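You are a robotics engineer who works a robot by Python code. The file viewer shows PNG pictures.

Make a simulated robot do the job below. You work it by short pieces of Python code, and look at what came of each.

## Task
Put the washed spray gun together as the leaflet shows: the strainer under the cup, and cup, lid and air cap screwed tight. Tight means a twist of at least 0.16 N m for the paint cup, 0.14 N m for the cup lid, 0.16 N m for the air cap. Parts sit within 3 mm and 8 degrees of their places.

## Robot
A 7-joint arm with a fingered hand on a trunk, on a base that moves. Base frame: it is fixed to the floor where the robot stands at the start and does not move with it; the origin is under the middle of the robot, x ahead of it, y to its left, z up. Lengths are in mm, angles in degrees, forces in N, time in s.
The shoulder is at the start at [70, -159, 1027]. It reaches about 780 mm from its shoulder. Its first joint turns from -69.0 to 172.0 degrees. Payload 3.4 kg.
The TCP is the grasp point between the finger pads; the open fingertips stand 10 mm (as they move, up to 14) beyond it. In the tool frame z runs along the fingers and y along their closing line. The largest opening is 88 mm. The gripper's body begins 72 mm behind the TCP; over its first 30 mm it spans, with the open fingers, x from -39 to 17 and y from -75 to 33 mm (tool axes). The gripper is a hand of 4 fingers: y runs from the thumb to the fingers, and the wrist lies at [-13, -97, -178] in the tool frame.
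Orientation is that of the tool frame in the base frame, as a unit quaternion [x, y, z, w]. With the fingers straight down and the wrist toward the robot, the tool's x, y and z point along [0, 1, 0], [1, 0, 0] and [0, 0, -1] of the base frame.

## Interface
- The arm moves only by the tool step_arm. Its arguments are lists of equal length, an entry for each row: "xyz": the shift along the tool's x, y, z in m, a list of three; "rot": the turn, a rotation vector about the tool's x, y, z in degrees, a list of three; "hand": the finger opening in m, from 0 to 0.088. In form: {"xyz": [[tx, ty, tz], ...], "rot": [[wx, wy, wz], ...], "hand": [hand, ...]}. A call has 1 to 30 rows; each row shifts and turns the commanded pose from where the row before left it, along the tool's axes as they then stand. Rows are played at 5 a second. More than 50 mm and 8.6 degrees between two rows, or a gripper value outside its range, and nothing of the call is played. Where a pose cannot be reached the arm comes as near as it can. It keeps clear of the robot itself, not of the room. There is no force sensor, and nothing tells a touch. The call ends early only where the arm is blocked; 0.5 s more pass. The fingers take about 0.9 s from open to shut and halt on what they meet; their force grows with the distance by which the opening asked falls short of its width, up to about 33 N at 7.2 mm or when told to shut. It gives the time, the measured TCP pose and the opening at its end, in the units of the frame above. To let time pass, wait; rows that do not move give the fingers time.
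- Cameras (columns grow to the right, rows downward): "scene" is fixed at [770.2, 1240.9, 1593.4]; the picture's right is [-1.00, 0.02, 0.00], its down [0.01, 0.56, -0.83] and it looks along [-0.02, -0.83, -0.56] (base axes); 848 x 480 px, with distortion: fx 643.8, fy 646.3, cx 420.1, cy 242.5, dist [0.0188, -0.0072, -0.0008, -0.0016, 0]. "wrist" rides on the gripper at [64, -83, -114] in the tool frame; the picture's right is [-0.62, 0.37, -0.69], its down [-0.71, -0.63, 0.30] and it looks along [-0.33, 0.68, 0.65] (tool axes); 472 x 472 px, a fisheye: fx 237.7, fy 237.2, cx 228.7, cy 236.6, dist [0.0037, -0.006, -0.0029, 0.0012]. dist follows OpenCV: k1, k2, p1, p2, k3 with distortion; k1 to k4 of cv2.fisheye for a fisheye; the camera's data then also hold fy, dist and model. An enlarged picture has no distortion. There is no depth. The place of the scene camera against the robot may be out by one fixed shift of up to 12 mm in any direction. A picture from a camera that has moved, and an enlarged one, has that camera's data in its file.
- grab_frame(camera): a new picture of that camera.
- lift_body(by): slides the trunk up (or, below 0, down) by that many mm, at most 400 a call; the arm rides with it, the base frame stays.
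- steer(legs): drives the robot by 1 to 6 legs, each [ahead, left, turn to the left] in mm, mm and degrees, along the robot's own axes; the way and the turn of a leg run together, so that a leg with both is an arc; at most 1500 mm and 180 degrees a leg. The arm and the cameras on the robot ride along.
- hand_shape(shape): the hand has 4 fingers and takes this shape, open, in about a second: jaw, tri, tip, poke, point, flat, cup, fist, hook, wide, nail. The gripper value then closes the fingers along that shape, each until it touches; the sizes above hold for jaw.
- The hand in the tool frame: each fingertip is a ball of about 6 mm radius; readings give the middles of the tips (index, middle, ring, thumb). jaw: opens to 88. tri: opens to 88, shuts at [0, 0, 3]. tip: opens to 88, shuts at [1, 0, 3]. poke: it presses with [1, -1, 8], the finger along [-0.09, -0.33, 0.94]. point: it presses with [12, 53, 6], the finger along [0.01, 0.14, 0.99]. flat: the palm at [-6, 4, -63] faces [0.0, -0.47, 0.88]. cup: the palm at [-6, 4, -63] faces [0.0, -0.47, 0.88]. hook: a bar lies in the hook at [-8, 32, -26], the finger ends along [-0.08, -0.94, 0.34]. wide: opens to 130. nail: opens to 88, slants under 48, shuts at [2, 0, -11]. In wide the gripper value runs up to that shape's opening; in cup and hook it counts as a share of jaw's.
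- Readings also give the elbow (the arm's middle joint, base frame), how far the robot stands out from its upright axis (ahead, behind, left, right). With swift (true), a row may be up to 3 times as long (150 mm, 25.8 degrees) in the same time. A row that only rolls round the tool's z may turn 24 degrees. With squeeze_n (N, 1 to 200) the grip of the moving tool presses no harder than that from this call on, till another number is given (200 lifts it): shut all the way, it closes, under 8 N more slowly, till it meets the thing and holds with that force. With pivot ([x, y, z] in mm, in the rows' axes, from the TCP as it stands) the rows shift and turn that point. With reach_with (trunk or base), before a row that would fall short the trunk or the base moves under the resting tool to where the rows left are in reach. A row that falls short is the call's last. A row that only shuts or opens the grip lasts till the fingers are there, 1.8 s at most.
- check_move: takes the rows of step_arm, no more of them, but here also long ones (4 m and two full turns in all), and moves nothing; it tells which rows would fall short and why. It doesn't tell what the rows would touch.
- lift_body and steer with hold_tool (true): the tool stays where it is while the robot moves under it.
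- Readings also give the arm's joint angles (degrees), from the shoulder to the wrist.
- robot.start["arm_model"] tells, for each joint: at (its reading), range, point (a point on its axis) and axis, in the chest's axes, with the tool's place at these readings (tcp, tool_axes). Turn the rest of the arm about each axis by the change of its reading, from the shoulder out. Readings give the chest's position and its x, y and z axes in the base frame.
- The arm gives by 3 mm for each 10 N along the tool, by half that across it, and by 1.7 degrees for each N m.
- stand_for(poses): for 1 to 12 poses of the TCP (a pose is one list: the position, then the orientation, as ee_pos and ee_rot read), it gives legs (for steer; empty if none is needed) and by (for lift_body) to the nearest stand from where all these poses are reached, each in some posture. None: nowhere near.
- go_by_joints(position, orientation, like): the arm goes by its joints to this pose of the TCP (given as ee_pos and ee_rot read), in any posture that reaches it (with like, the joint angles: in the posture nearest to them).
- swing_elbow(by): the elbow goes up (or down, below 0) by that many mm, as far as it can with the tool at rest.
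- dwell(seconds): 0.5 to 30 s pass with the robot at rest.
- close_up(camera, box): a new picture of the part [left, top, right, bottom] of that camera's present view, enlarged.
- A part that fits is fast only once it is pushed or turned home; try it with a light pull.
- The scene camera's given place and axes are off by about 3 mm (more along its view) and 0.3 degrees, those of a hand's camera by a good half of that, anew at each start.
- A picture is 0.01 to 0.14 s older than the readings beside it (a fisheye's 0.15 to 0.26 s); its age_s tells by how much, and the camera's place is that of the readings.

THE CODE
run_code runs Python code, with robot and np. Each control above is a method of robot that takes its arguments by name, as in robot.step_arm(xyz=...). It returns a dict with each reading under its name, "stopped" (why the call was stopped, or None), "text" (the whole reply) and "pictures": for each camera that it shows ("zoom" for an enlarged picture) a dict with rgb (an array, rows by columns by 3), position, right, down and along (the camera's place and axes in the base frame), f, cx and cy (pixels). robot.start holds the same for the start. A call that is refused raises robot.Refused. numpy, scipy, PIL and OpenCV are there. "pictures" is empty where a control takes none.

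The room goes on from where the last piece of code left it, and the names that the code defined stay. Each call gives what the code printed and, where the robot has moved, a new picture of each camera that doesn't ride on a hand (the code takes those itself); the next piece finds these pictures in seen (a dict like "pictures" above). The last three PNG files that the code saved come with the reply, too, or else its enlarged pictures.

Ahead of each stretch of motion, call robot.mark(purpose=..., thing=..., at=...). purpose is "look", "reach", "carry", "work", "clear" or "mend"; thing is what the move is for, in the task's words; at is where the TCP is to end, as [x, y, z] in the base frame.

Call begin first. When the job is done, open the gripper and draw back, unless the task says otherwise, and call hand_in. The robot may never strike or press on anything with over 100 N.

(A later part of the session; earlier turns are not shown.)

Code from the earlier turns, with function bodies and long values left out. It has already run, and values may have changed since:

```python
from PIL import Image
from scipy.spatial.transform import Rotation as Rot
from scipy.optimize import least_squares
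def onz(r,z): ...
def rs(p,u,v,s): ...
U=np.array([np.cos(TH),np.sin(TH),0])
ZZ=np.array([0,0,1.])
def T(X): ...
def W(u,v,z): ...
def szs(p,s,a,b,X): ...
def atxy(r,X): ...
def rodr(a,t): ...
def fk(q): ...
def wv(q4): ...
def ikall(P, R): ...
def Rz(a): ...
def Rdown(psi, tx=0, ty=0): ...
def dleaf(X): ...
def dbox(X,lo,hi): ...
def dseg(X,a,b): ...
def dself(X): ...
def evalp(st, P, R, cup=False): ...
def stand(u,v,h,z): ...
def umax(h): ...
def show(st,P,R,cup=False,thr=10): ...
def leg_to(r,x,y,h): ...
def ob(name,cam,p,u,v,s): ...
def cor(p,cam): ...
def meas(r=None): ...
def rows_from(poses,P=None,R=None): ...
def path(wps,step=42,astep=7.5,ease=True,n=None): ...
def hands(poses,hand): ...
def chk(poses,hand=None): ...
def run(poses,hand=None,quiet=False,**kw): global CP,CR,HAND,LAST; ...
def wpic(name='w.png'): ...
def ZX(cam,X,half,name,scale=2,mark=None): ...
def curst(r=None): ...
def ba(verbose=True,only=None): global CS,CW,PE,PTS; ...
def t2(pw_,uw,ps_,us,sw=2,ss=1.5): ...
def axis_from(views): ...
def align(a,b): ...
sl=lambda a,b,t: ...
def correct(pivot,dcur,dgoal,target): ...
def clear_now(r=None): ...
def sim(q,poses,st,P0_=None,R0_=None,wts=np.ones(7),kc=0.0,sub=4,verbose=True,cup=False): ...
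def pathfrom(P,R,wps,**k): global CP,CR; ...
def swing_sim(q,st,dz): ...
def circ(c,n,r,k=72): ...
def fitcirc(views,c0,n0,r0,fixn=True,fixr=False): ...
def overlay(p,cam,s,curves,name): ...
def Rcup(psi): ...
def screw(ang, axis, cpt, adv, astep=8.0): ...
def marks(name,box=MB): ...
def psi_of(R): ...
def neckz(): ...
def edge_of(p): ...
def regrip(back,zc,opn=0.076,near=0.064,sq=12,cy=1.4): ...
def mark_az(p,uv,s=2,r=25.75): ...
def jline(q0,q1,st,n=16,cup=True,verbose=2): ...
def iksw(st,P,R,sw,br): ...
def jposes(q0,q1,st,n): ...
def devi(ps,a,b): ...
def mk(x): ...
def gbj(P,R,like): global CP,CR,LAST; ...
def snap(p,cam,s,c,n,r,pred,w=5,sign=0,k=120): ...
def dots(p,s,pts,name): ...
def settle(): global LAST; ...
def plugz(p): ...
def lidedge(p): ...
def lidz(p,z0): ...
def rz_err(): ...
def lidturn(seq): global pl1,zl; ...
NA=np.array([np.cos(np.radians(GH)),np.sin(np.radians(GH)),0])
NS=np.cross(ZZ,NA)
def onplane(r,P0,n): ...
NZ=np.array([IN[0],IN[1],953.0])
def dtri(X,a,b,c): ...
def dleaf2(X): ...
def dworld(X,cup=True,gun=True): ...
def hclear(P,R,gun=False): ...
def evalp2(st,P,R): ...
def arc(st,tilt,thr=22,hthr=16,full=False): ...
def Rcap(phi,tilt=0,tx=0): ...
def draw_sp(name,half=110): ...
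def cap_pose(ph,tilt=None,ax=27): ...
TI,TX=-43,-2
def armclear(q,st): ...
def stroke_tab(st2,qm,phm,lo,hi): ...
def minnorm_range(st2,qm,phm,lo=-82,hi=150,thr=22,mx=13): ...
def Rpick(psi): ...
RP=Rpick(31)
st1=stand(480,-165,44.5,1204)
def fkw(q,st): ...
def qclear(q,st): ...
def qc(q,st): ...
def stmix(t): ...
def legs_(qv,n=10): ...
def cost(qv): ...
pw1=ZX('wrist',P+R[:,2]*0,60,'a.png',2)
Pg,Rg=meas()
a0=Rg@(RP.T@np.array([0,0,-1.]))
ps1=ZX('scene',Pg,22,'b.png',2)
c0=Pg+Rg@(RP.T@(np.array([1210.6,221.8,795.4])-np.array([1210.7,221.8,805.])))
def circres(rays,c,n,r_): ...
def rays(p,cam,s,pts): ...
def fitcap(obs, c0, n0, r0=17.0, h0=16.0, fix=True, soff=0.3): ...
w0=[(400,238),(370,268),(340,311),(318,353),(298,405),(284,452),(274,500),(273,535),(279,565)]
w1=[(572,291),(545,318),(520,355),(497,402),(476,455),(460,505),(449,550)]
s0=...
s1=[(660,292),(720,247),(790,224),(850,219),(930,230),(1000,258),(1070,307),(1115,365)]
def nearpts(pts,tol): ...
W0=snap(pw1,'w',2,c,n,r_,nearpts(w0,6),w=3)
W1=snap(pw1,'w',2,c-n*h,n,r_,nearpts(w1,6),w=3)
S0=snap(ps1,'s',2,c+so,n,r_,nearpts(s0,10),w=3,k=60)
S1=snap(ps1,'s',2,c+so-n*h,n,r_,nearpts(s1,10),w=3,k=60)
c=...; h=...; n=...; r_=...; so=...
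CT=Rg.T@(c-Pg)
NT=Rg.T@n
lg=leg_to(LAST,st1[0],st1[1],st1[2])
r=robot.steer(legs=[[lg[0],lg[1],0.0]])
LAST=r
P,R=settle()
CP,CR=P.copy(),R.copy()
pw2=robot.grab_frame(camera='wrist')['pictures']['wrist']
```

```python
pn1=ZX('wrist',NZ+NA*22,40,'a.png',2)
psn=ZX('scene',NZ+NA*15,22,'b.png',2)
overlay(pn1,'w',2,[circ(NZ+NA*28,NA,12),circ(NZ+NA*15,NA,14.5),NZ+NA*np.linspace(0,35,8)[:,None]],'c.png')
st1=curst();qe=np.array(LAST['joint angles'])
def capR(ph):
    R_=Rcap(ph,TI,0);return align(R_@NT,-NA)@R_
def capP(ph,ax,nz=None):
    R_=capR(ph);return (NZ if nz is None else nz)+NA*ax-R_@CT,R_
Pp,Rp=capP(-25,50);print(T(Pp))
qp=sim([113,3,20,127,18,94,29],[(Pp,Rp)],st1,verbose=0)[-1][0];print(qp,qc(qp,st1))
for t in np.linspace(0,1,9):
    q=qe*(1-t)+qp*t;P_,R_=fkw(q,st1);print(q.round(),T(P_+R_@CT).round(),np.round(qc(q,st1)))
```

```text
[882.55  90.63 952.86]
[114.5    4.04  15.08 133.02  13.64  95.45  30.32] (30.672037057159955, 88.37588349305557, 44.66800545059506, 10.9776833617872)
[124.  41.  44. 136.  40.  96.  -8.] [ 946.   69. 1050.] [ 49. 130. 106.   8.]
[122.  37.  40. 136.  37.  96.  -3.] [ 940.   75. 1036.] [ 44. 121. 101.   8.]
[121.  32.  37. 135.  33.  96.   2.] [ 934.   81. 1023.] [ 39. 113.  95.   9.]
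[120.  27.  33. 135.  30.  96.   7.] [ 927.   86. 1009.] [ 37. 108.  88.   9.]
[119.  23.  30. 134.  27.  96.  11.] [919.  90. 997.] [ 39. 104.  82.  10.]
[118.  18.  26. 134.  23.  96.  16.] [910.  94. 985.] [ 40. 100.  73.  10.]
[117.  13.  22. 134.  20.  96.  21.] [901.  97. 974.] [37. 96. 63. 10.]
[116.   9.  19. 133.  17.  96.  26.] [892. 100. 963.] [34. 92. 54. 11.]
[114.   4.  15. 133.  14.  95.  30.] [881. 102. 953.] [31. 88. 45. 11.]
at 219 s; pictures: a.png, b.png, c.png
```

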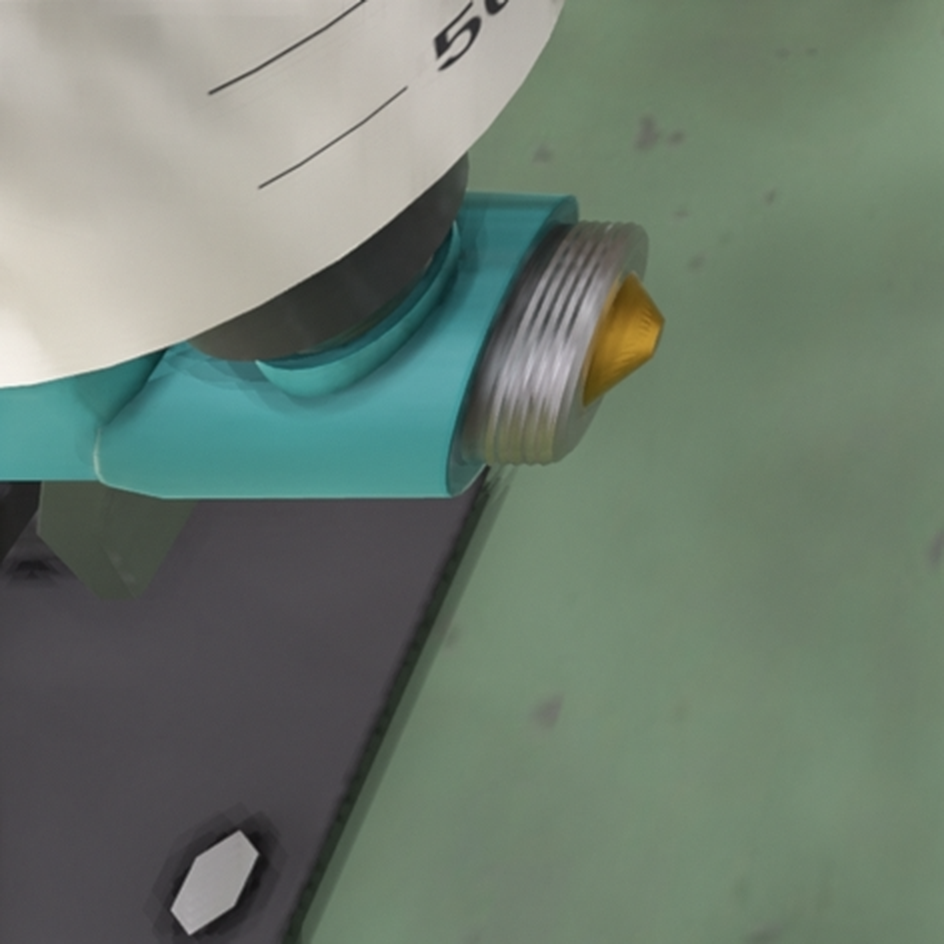

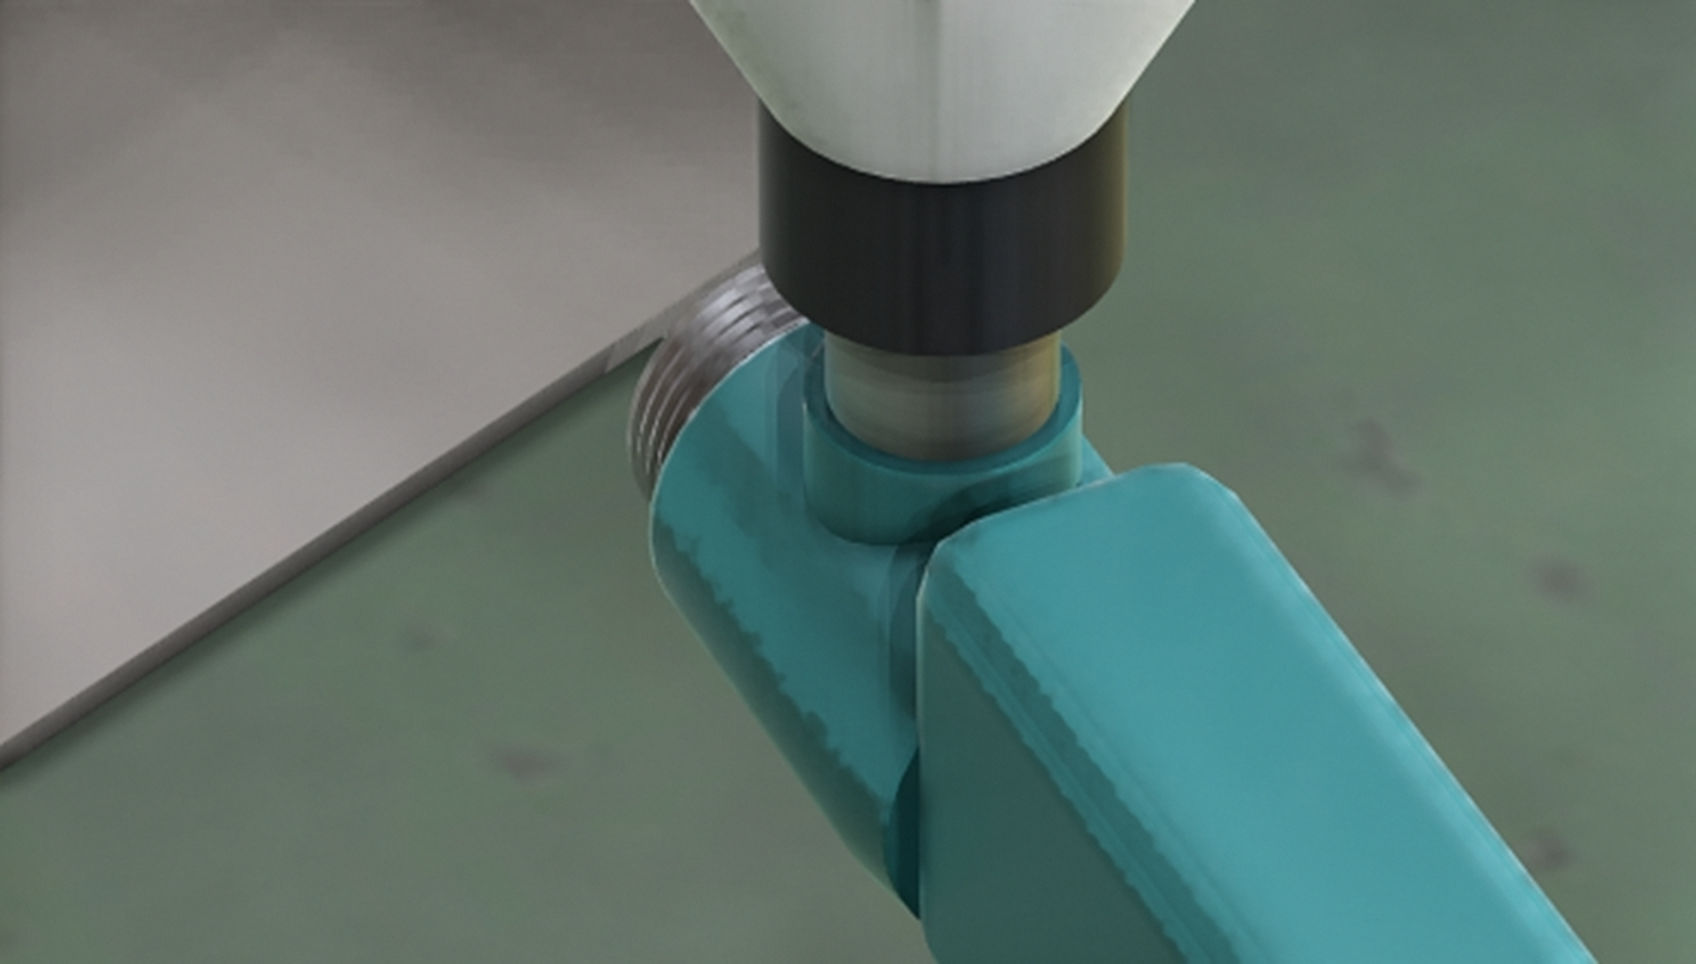

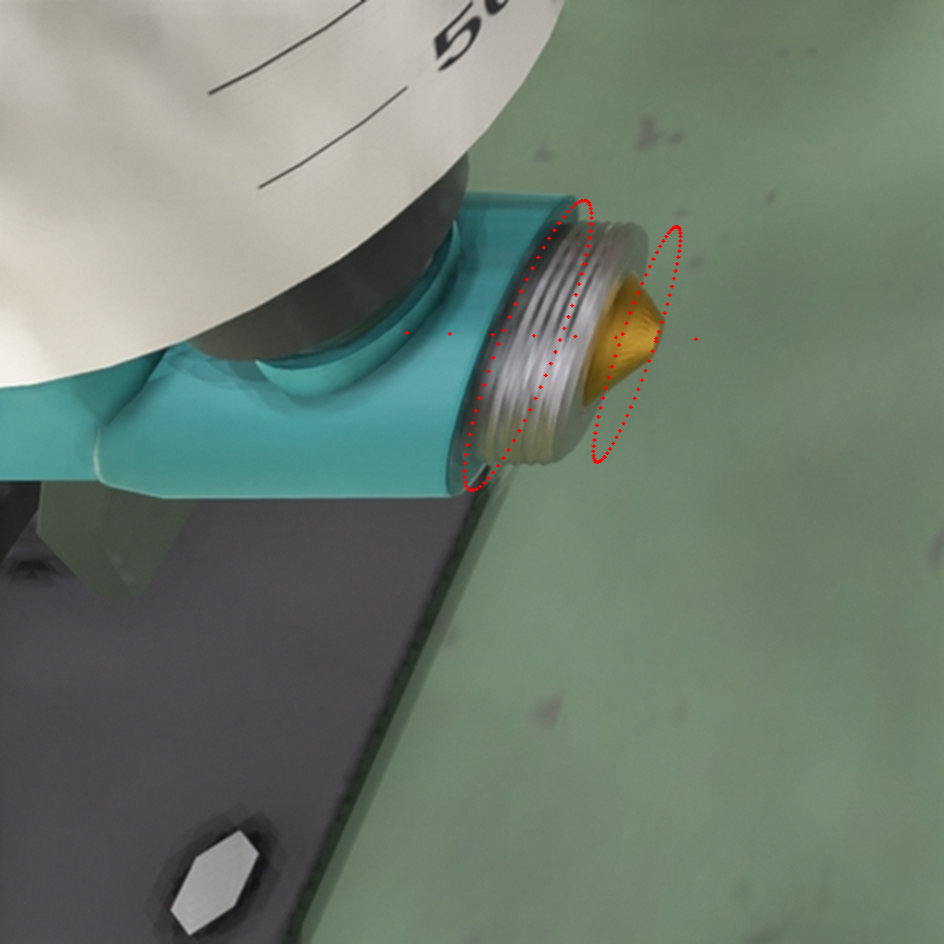

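```python
def cylres(rr,c,n,r_): 
    out=[]
    for o,d in rr:
        m=np.cross(d,n);m/=np.linalg.norm(m);out.append(abs(m@(c-o))-r_)
    return np.array(out)
def fitnoz(circs,sils,c0,n0,soff=.5,nw=.3):
    # circs: (rays,which,cam) which: 0 barrel front r15, 1 thread front, ; sils: (rays,which,cam)
    a=np.cross(n0,ZZ);a/=np.linalg.norm(a);b=np.cross(a,n0)
    def un(x):
        n=n0+x[3]*a+x[4]*b;return x[:3],n/np.linalg.norm(n),x[5],x[6],x[7],x[8:11]
    def res(x):
        c,n,rb,rt,h,so=un(x);o=[]
        for rr,w,cam in circs: o.append(circres(rr,c+n*h*w+(so if cam=='s' else 0),n,[rb,rt-.5][w]))
        for rr,w,cam in sils: o.append(cylres(rr,c+(so if cam=='s' else 0),n,[rb,rt][w]))
        return np.r_[np.concatenate(o),(rb-15)*2,(rt-12)*.3,(h-11)*.05,so*soff,np.degrees(x[3:5])*nw]
    s=least_squares(res,np.r_[c0,0,0,15,12,11,0,0,0],x_scale=[1,1,1,.02,.02,1,1,1,1,1,1]);c,n,rb,rt,h,so=un(s.x)
    print('barrel front',c,'heading',round(np.degrees(np.arctan2(n[1],n[0])),2),'pitch',round(np.degrees(np.arcsin(n[2])),2),'rb',round(rb,2),'rt',round(rt,2),'h',round(h,2),'so',so,'rms',np.sqrt(np.mean(s.fun[:-8]**2)).round(3),'rel',np.array([NA,NS,ZZ])@(c-NZ));return c,n,rb,rt,h,so
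wb=[(562,198),(540,228),(516,274),(492,326),(471,380),(456,430),(447,475),(452,496),(578,208)]
wt=[(640,226),(648,245),(645,275),(590,418),(572,446),(556,461)]
wsb=[(470,193),(520,194),(560,195),(170,498),(300,497),(440,497)];wst=[(600,221),(620,222),(505,465),(535,464)]
sb=[(805,322),(760,347),(720,385),(685,432),(660,480),(650,525),(655,568)]
ssb=[(680,612),(750,715),(830,825)]
stf=[(755,255),(710,285),(670,335),(640,385),(629,435)]
cn,nn,rb,rt,hh,so=fitnoz([(rays(pn1,'w',2,wb),0,'w'),(rays(pn1,'w',2,wt),1,'w'),(rays(psn,'s',2,sb),0,'s')],[(rays(pn1,'w',2,wsb),0,'w'),(rays(pn1,'w',2,wst),1,'w'),(rays(psn,'s',2,ssb),0,'s')],NZ+NA*13,NA,soff=.15,nw=.1)
overlay(pn1,'w',2,[circ(cn,nn,rb),circ(cn+nn*hh,nn,rt-.5),circ(cn+nn*(hh+6),nn,2,12),circ(cn-nn*30,nn,rb)],'a.png')
overlay(psn,'s',2,[circ(cn+so,nn,rb),circ(cn+so+nn*hh,nn,rt-.5),circ(cn+so-nn*30,nn,rb)],'c.png')
```

```text
barrel front [743.5  492.95 953.49] heading -65.51 pitch -0.24 rb 14.95 rt 12.29 h 10.26 so [ 1.13 -0.61  0.83] rms 0.164 rel [13.57 -0.2   0.49]
at 219 s; pictures: a.png, c.png
```

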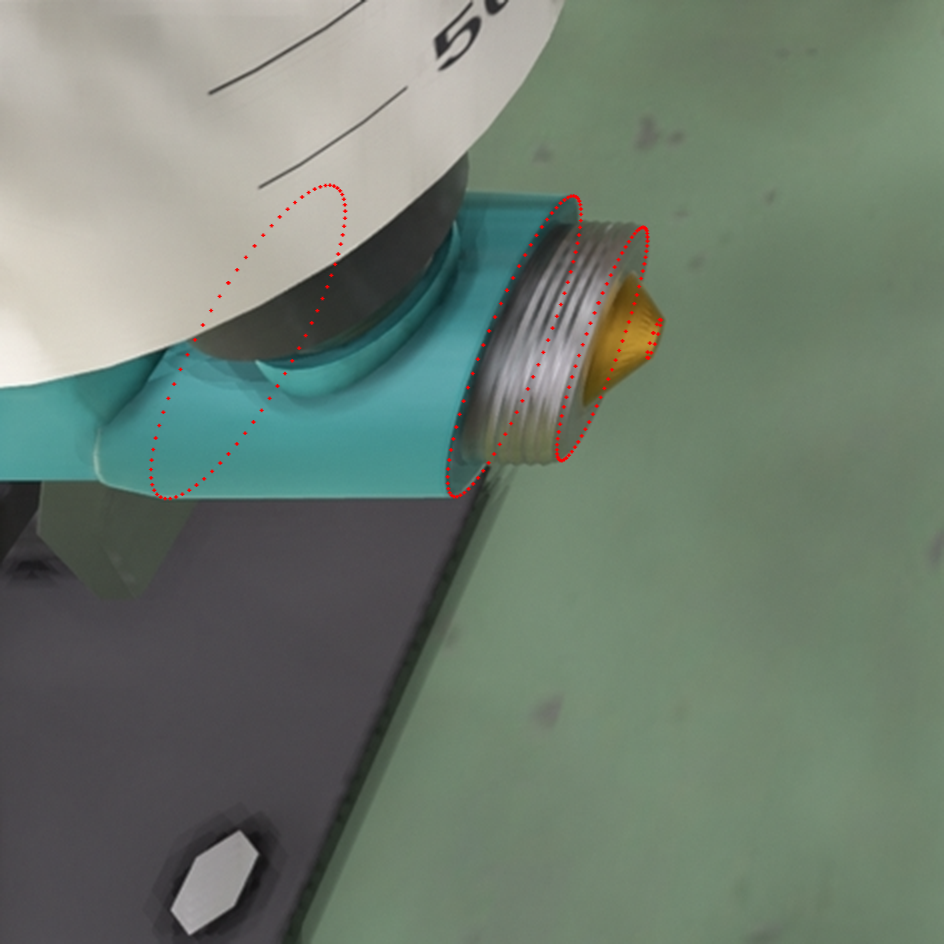

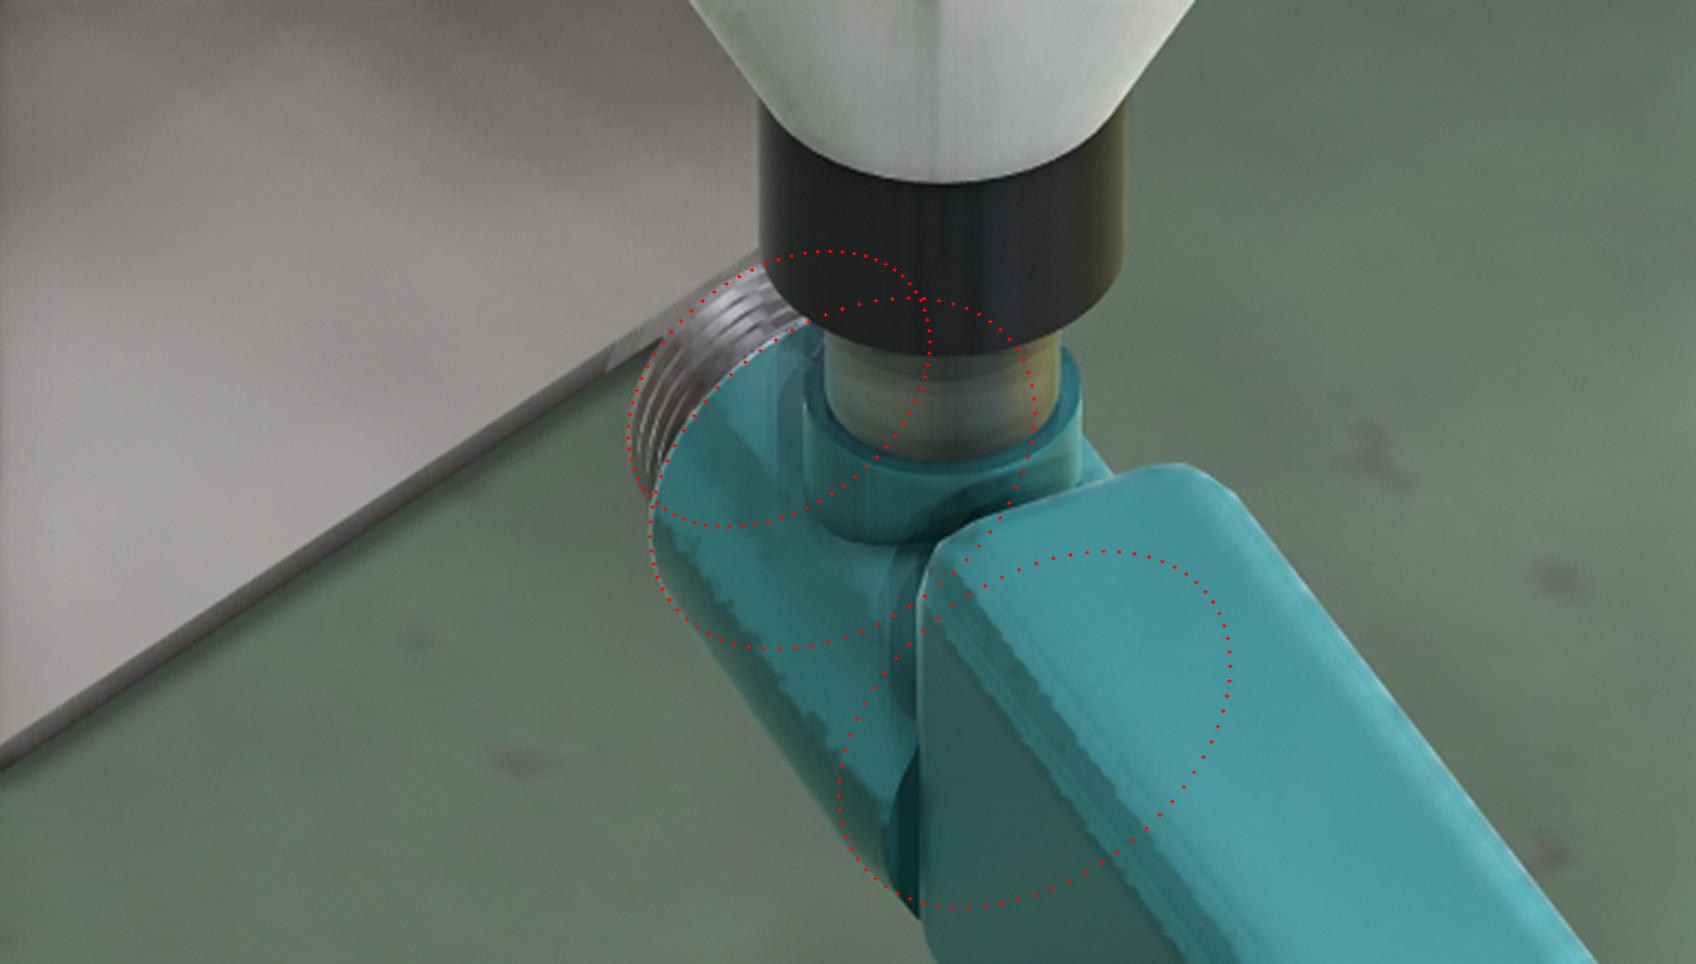

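```python
NZ=cn-NA*((cn-NZ)@NA);print(NZ)
HT=RP.T@np.array([np.cos(np.radians(96.5)),np.sin(np.radians(96.5)),0])
Pp,Rp=capP(-25,41);print('horn dir',np.array([NA,NS,ZZ])@(Rp@HT))
qp=sim([113,3,20,127,18,94,29],[(Pp,Rp)],st1,verbose=0)[-1][0];print(qp,qc(qp,st1))
for t in np.linspace(0,1,9):
    q=qe*(1-t)+qp*t;P_,R_=fkw(q,st1);print(q.round(),T(P_+R_@CT).round(),np.round(qc(q,st1)))
robot.mark(purpose="carry",thing="air cap",at=[float(x) for x in Pp.round()])
gbj(Pp,Rp,qp)
P,R=settle();print(P-CP,np.degrees(Rot.from_matrix(R@CR.T).as_rotvec()),LAST['fingertips'])
pn2=ZX('wrist',NZ+NA*32,52,'a.png',2)
psn2=ZX('scene',NZ+NA*30,24,'b.png',2)
cc=P+R@CT;nc=R@NT
overlay(pn2,'w',2,[circ(cn,NA,15),circ(cn+NA*hh,NA,11.8),circ(cn+NA*(hh+6),NA,2,12),circ(cc,nc,17),circ(cc-nc*16,nc,17)],'c.png')
```

```text
[737.91 505.32 953.49]
horn dir [-0.03 -0.01  1.  ]
[114.63   3.64  16.23 131.74  14.65  94.32  29.43] (37.001106876425894, 89.29100984124285, 43.43774153512487, 12.263549185432822)
[124.  41.  44. 136.  40.  96.  -8.] [ 946.   69. 1050.] [ 49. 130. 106.   8.]
[122.  37.  41. 135.  37.  96.  -3.] [ 940.   76. 1037.] [ 43. 121. 101.   9.]
[121.  32.  37. 135.  34.  96.   2.] [ 934.   83. 1023.] [ 39. 114.  96.   9.]
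[120.  27.  34. 134.  30.  96.   6.] [ 927.   89. 1010.] [ 39. 108.  90.  10.]
[119.  22.  30. 134.  27.  95.  11.] [919.  95. 998.] [ 41. 104.  82.  10.]
[118.  18.  27. 133.  24.  95.  16.] [911. 100. 986.] [ 44. 101.  72.  11.]
[117.  13.  23. 133.  21.  95.  20.] [902. 104. 975.] [42. 97. 62. 11.]
[116.   8.  20. 132.  18.  95.  25.] [892. 108. 964.] [40. 93. 53. 12.]
[115.   4.  16. 132.  15.  94.  29.] [881. 111. 953.] [37. 89. 43. 12.]
220.5 [760.6 456.5 952.8] [-0.23 -1.41 -0.55] [114.3, 4.9, 16.7, 131.6, 13.9, 94.4, 28.3] 31.2 None {}
[-0.23 -1.41 -0.35] [-0.14  0.14 -0.1 ] [[0.2, 20.7, 3.3], [-6.7, -2.2, -50.6], [-20.2, -3.7, -54.6], [0.4, -20.9, 2.4]]
at 221 s; pictures: scene, a.png, b.png, c.png
```

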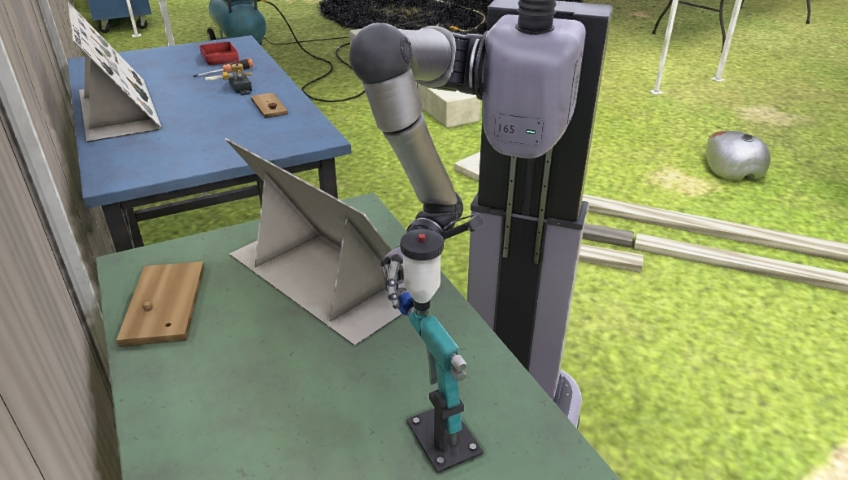

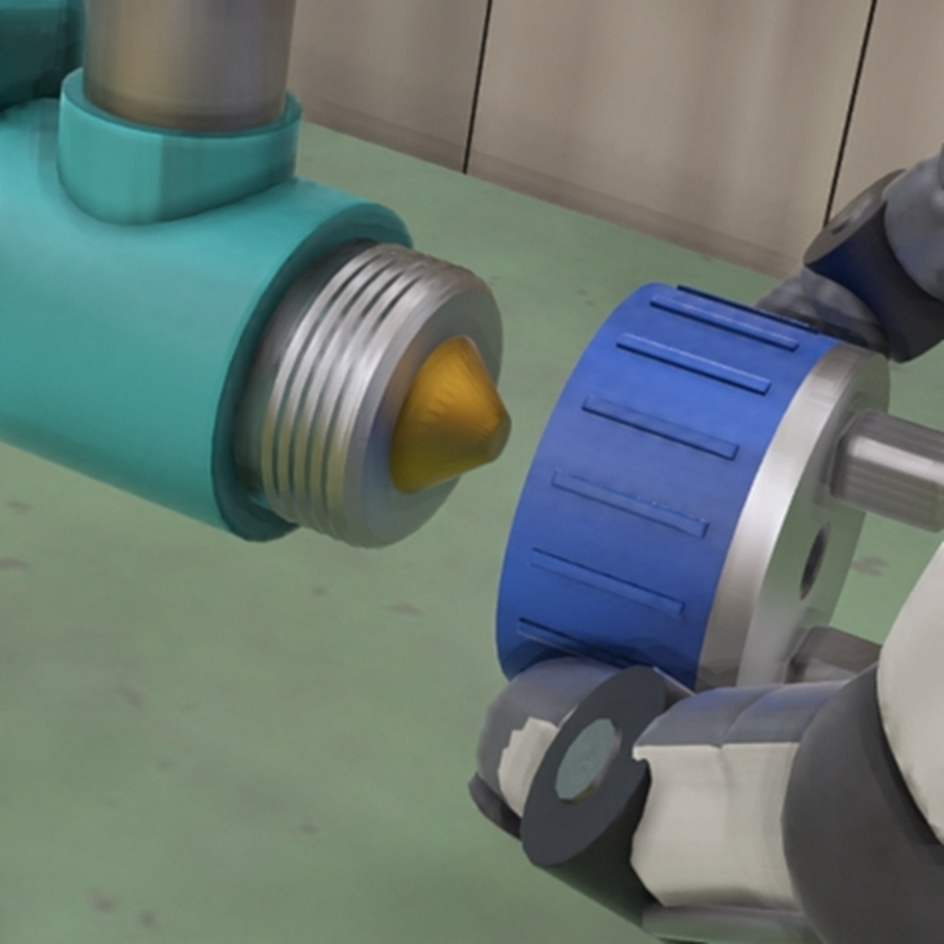

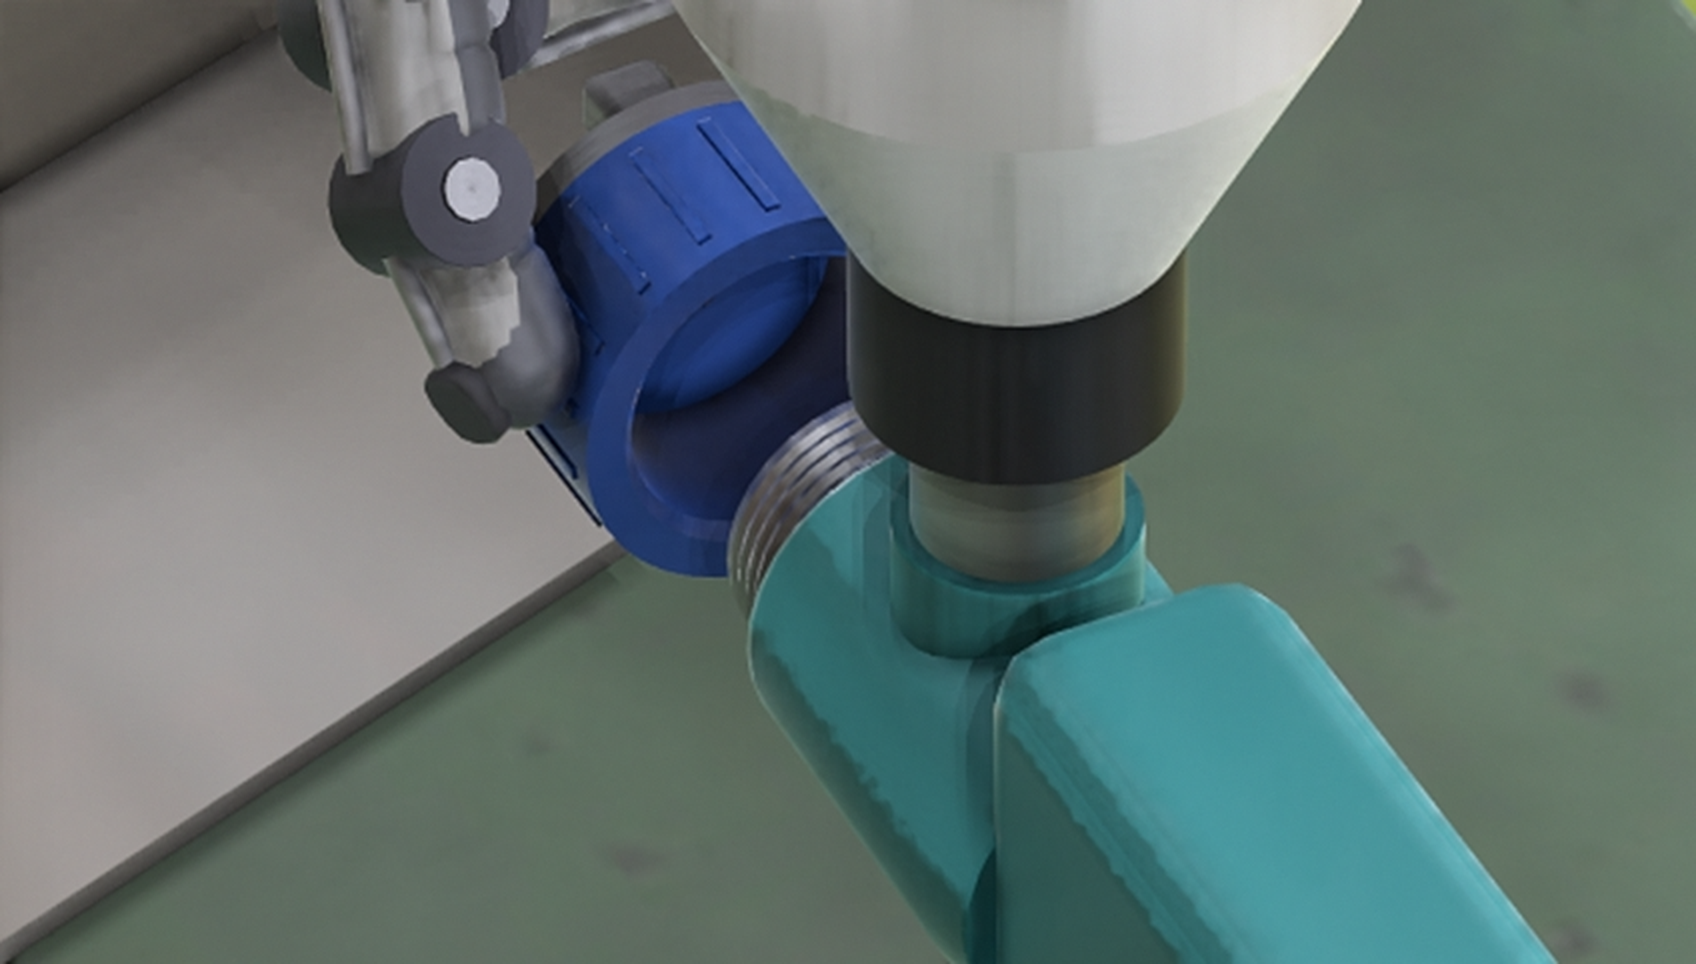

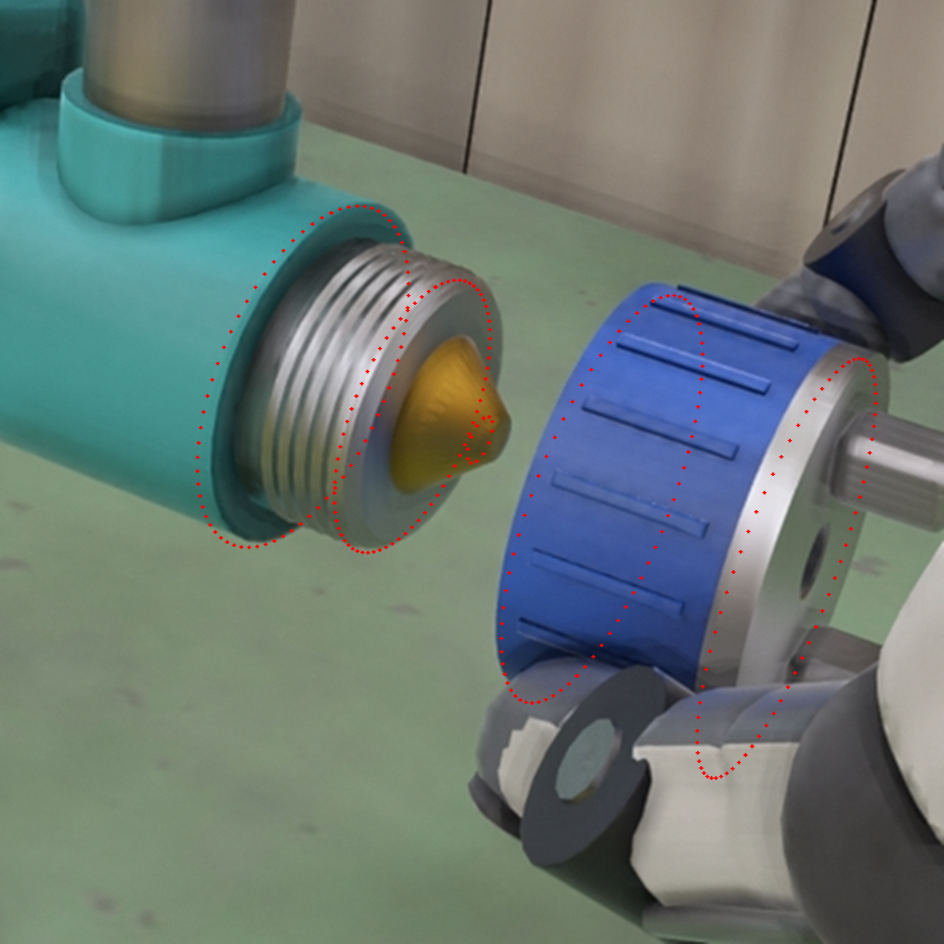

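```python
w0=[(655,283),(625,303),(590,350),(560,400),(530,470),(508,545),(498,610),(502,665)]
w1=[(838,344),(815,365),(785,410),(755,470),(730,540),(710,610),(698,680)]
wcs=[(680,287),(830,336)]
s0=[(845,218),(790,224),(730,252),(670,298),(625,355),(595,420),(587,470),(598,520),(635,560),(690,576),(725,575)]
s1=[(740,101),(700,106),(650,125),(600,160),(560,195)]
wb=[(411,240),(400,216),(375,202),(350,205),(310,230),(270,280),(238,345),(218,415),(211,470),(218,515),(238,537),(265,541),(295,530)]
wsb=[(300,178),(360,198),(5,444),(100,480),(200,519)]
wt=[(480,281),(497,305),(502,345),(455,490),(420,528),(385,546),(360,545)]
wst=[(405,249),(440,259),(325,534),(305,526)]
sb=[(890,456),(850,477),(810,515),(778,560),(757,605),(749,645),(755,688)]
ssb=[(780,730),(850,825),(930,930)]
# snap edges
c1,n1,_,_,so1=fitcap([(rays(pn2,'w',2,w0),0,'w'),(rays(pn2,'w',2,w1),1,'w'),(rays(psn2,'s',2,s0),0,'s'),(rays(psn2,'s',2,s1),1,'s')],cc,nc,soff=.1)
W0=snap(pn2,'w',2,c1,n1,17,nearpts(w0,7),w=3);W1=snap(pn2,'w',2,c1-n1*16,n1,17,nearpts(w1,7),w=3)
S0=snap(psn2,'s',2,c1+so1,n1,17,nearpts(s0,10),w=3,k=72);S1=snap(psn2,'s',2,c1+so1-n1*16,n1,17,nearpts(s1,10),w=3,k=72)
c1,n1,_,_,so1=fitcap([(rays(pn2,'w',2,W0),0,'w'),(rays(pn2,'w',2,W1),1,'w'),(rays(psn2,'s',2,S0),0,'s'),(rays(psn2,'s',2,S1),1,'s')],c1,n1,soff=.1)
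c2,n2,rb,rt,h2,so2=fitnoz([(rays(pn2,'w',2,wb),0,'w'),(rays(pn2,'w',2,wt),1,'w'),(rays(psn2,'s',2,sb),0,'s')],[(rays(pn2,'w',2,wsb),0,'w'),(rays(pn2,'w',2,wst),1,'w'),(rays(psn2,'s',2,ssb),0,'s')],cn,NA,soff=.1,nw=.1)
B=np.array([NA,NS,ZZ])
print('cap rel nozzle (wrist frame)',B@(c1-c2),'(scene frame)',B@(c1+so1-c2-so2),'axis err',np.degrees(B@n1)[1:],np.degrees(B@n2)[1:])
overlay(pn2,'w',2,[circ(c2,n2,rb),circ(c2+n2*h2,n2,rt-.5),circ(c1,n1,17),circ(c1-n1*16,n1,17)],'a.png')
overlay(psn2,'s',2,[circ(c2+so2,n2,rb),circ(c2+so2+n2*h2,n2,rt-.5),circ(c1+so1,n1,17),circ(c1+so1-n1*16,n1,17)],'c.png')
```

```text
c [755.68 469.1  952.59] n [-0.4379, 0.8989, -0.0117] r 17.01 h 16.0 scene off [-0.61 -0.56  1.53] rms 0.106
c [755.03 468.64 953.19] n [-0.4399, 0.898, -0.0043] r 17.01 h 15.99 scene off [ 0.15 -0.51  0.73] rms 0.028
barrel front [744.52 492.97 953.63] heading -65.35 pitch -0.35 rb 14.98 rt 12.24 h 10.6 so [ 0.01 -0.51  0.74] rms 0.13 rel [13.97  0.95  0.14]
cap rel nozzle (wrist frame) [26.5  -0.44 -0.43] (scene frame) [26.57 -0.32 -0.44] axis err [-1.8  -0.25] [ 0.35 -0.35]
at 221 s; pictures: a.png, c.png
```

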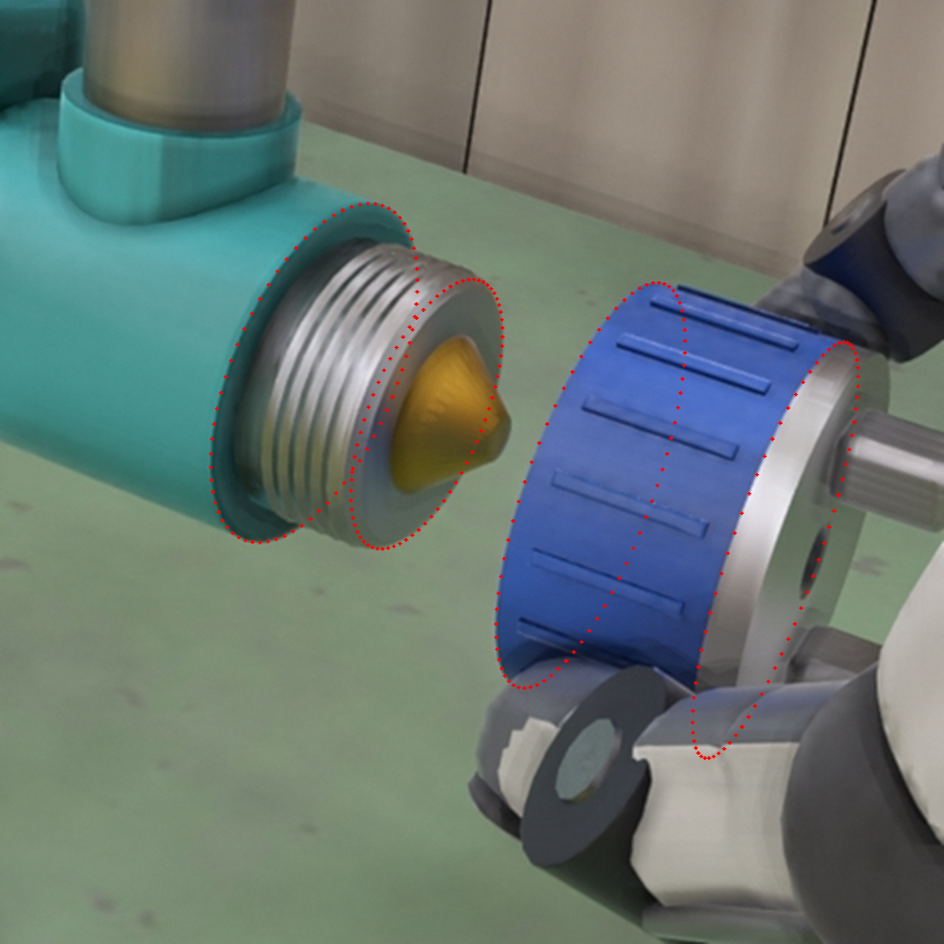

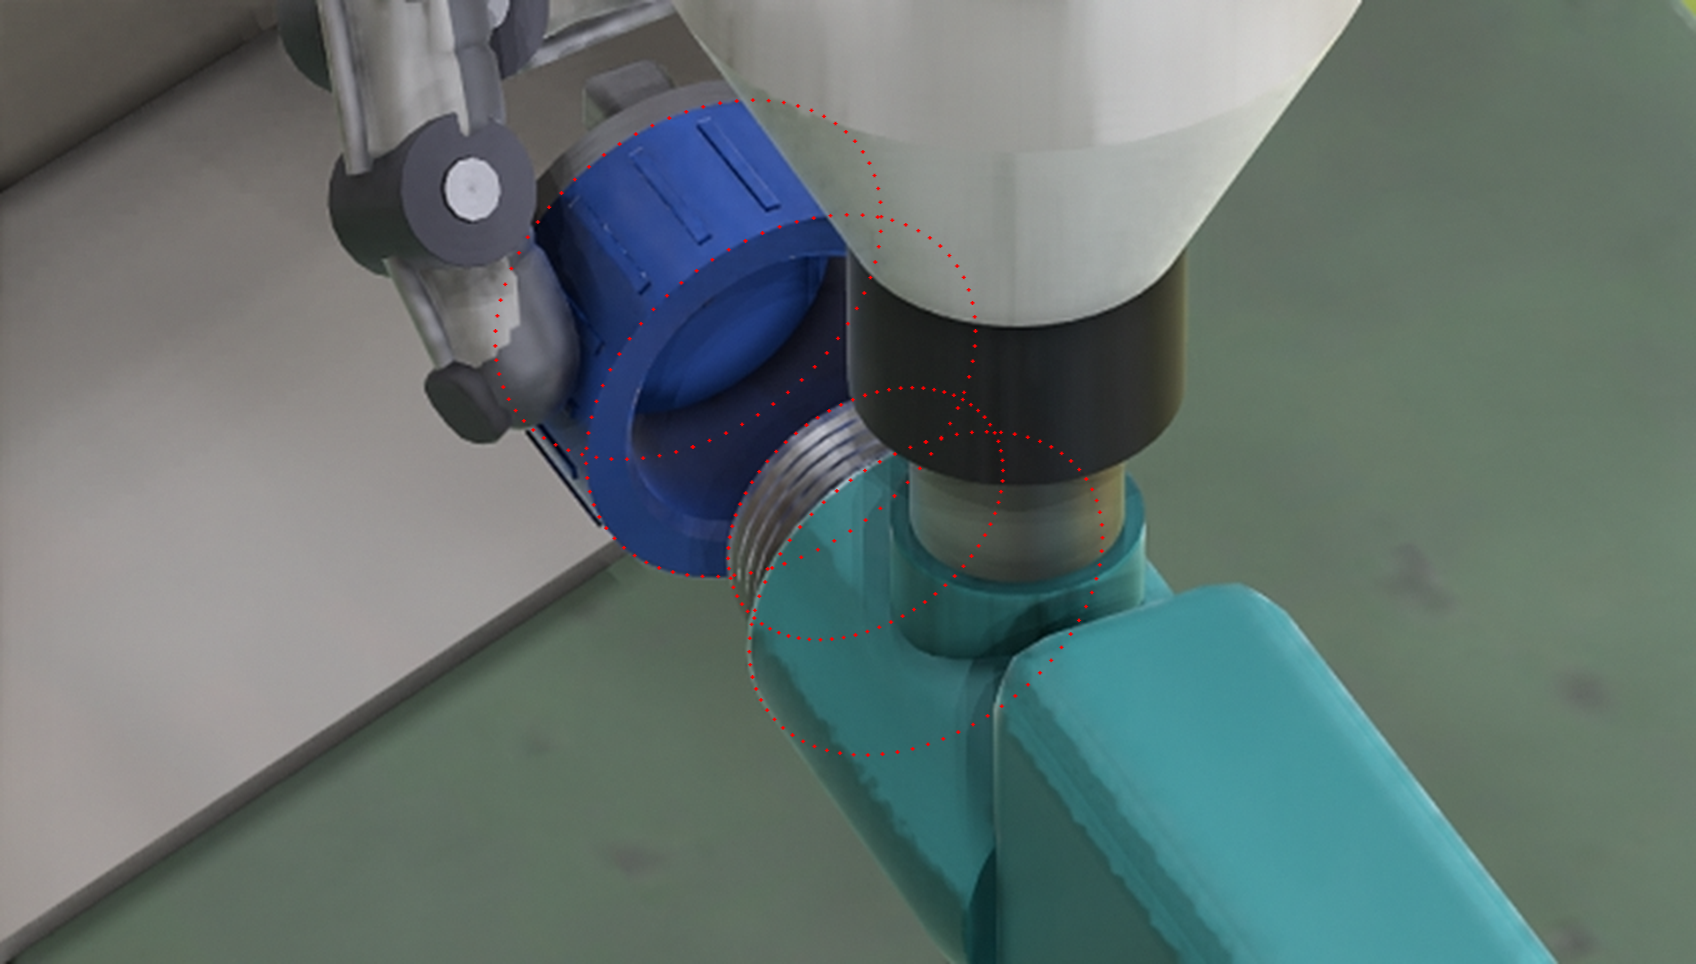

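```python
P,R=meas();CT=R.T@(c1-P);NT=R.T@n1;print(CT,NT)
NA=np.array([np.cos(np.radians(-65.5)),np.sin(np.radians(-65.5)),0]);NS=np.cross(ZZ,NA);B=np.array([NA,NS,ZZ])
BF=c2.copy()
Pt,Rt=correct(c1,n1,-NA,BF+NA*5.0)
poses=[(Pt+NA*d,Rt) for d in (13,8,5,2.5,1,0)]
robot.mark(purpose="carry",thing="air cap",at=[float(x) for x in Pt.round()])
run(poses,hand=0.0)
P,R=settle();print(B@(P-CP),np.degrees(B@Rot.from_matrix(R@CR.T).as_rotvec()),LAST['fingertips'],B@(P+R@CT-BF))
pn3=ZX('wrist',BF+NA*12,52,'a.png',2)
psn3=ZX('scene',BF+NA*12,24,'b.png',2)
cc=P+R@CT;nc=R@NT
overlay(pn3,'w',2,[circ(BF,NA,15),circ(cc,nc,17),circ(cc-nc*16,nc,17)],'c.png')
```

```text
[9.51 0.26 9.37] [ 0.71 -0.01  0.71]
t 222.4 pos [752.7 476.4 953.2] err [ 0.64 -1.15 -0.52] rot err [0.13 0.02 0.07] w 31.2 q [113.5, 3.9, 20.2, 127.9, 17.7, 93.1, 26.2] elbow [788.4, 305.5, 1292.4] chest z 1203.9  {"joints allow a turn about the tool's z of": [360.0, -120.0]}
[ 1.09  0.1  -0.32] [0.03 0.13 0.07] [[-0.5, 19.9, 2.6], [-6.7, -2.2, -50.6], [-20.2, -3.7, -54.6], [0.4, -20.9, 2.4]] [4.9  0.85 0.07]
at 223 s; pictures: scene, a.png, b.png, c.png
```

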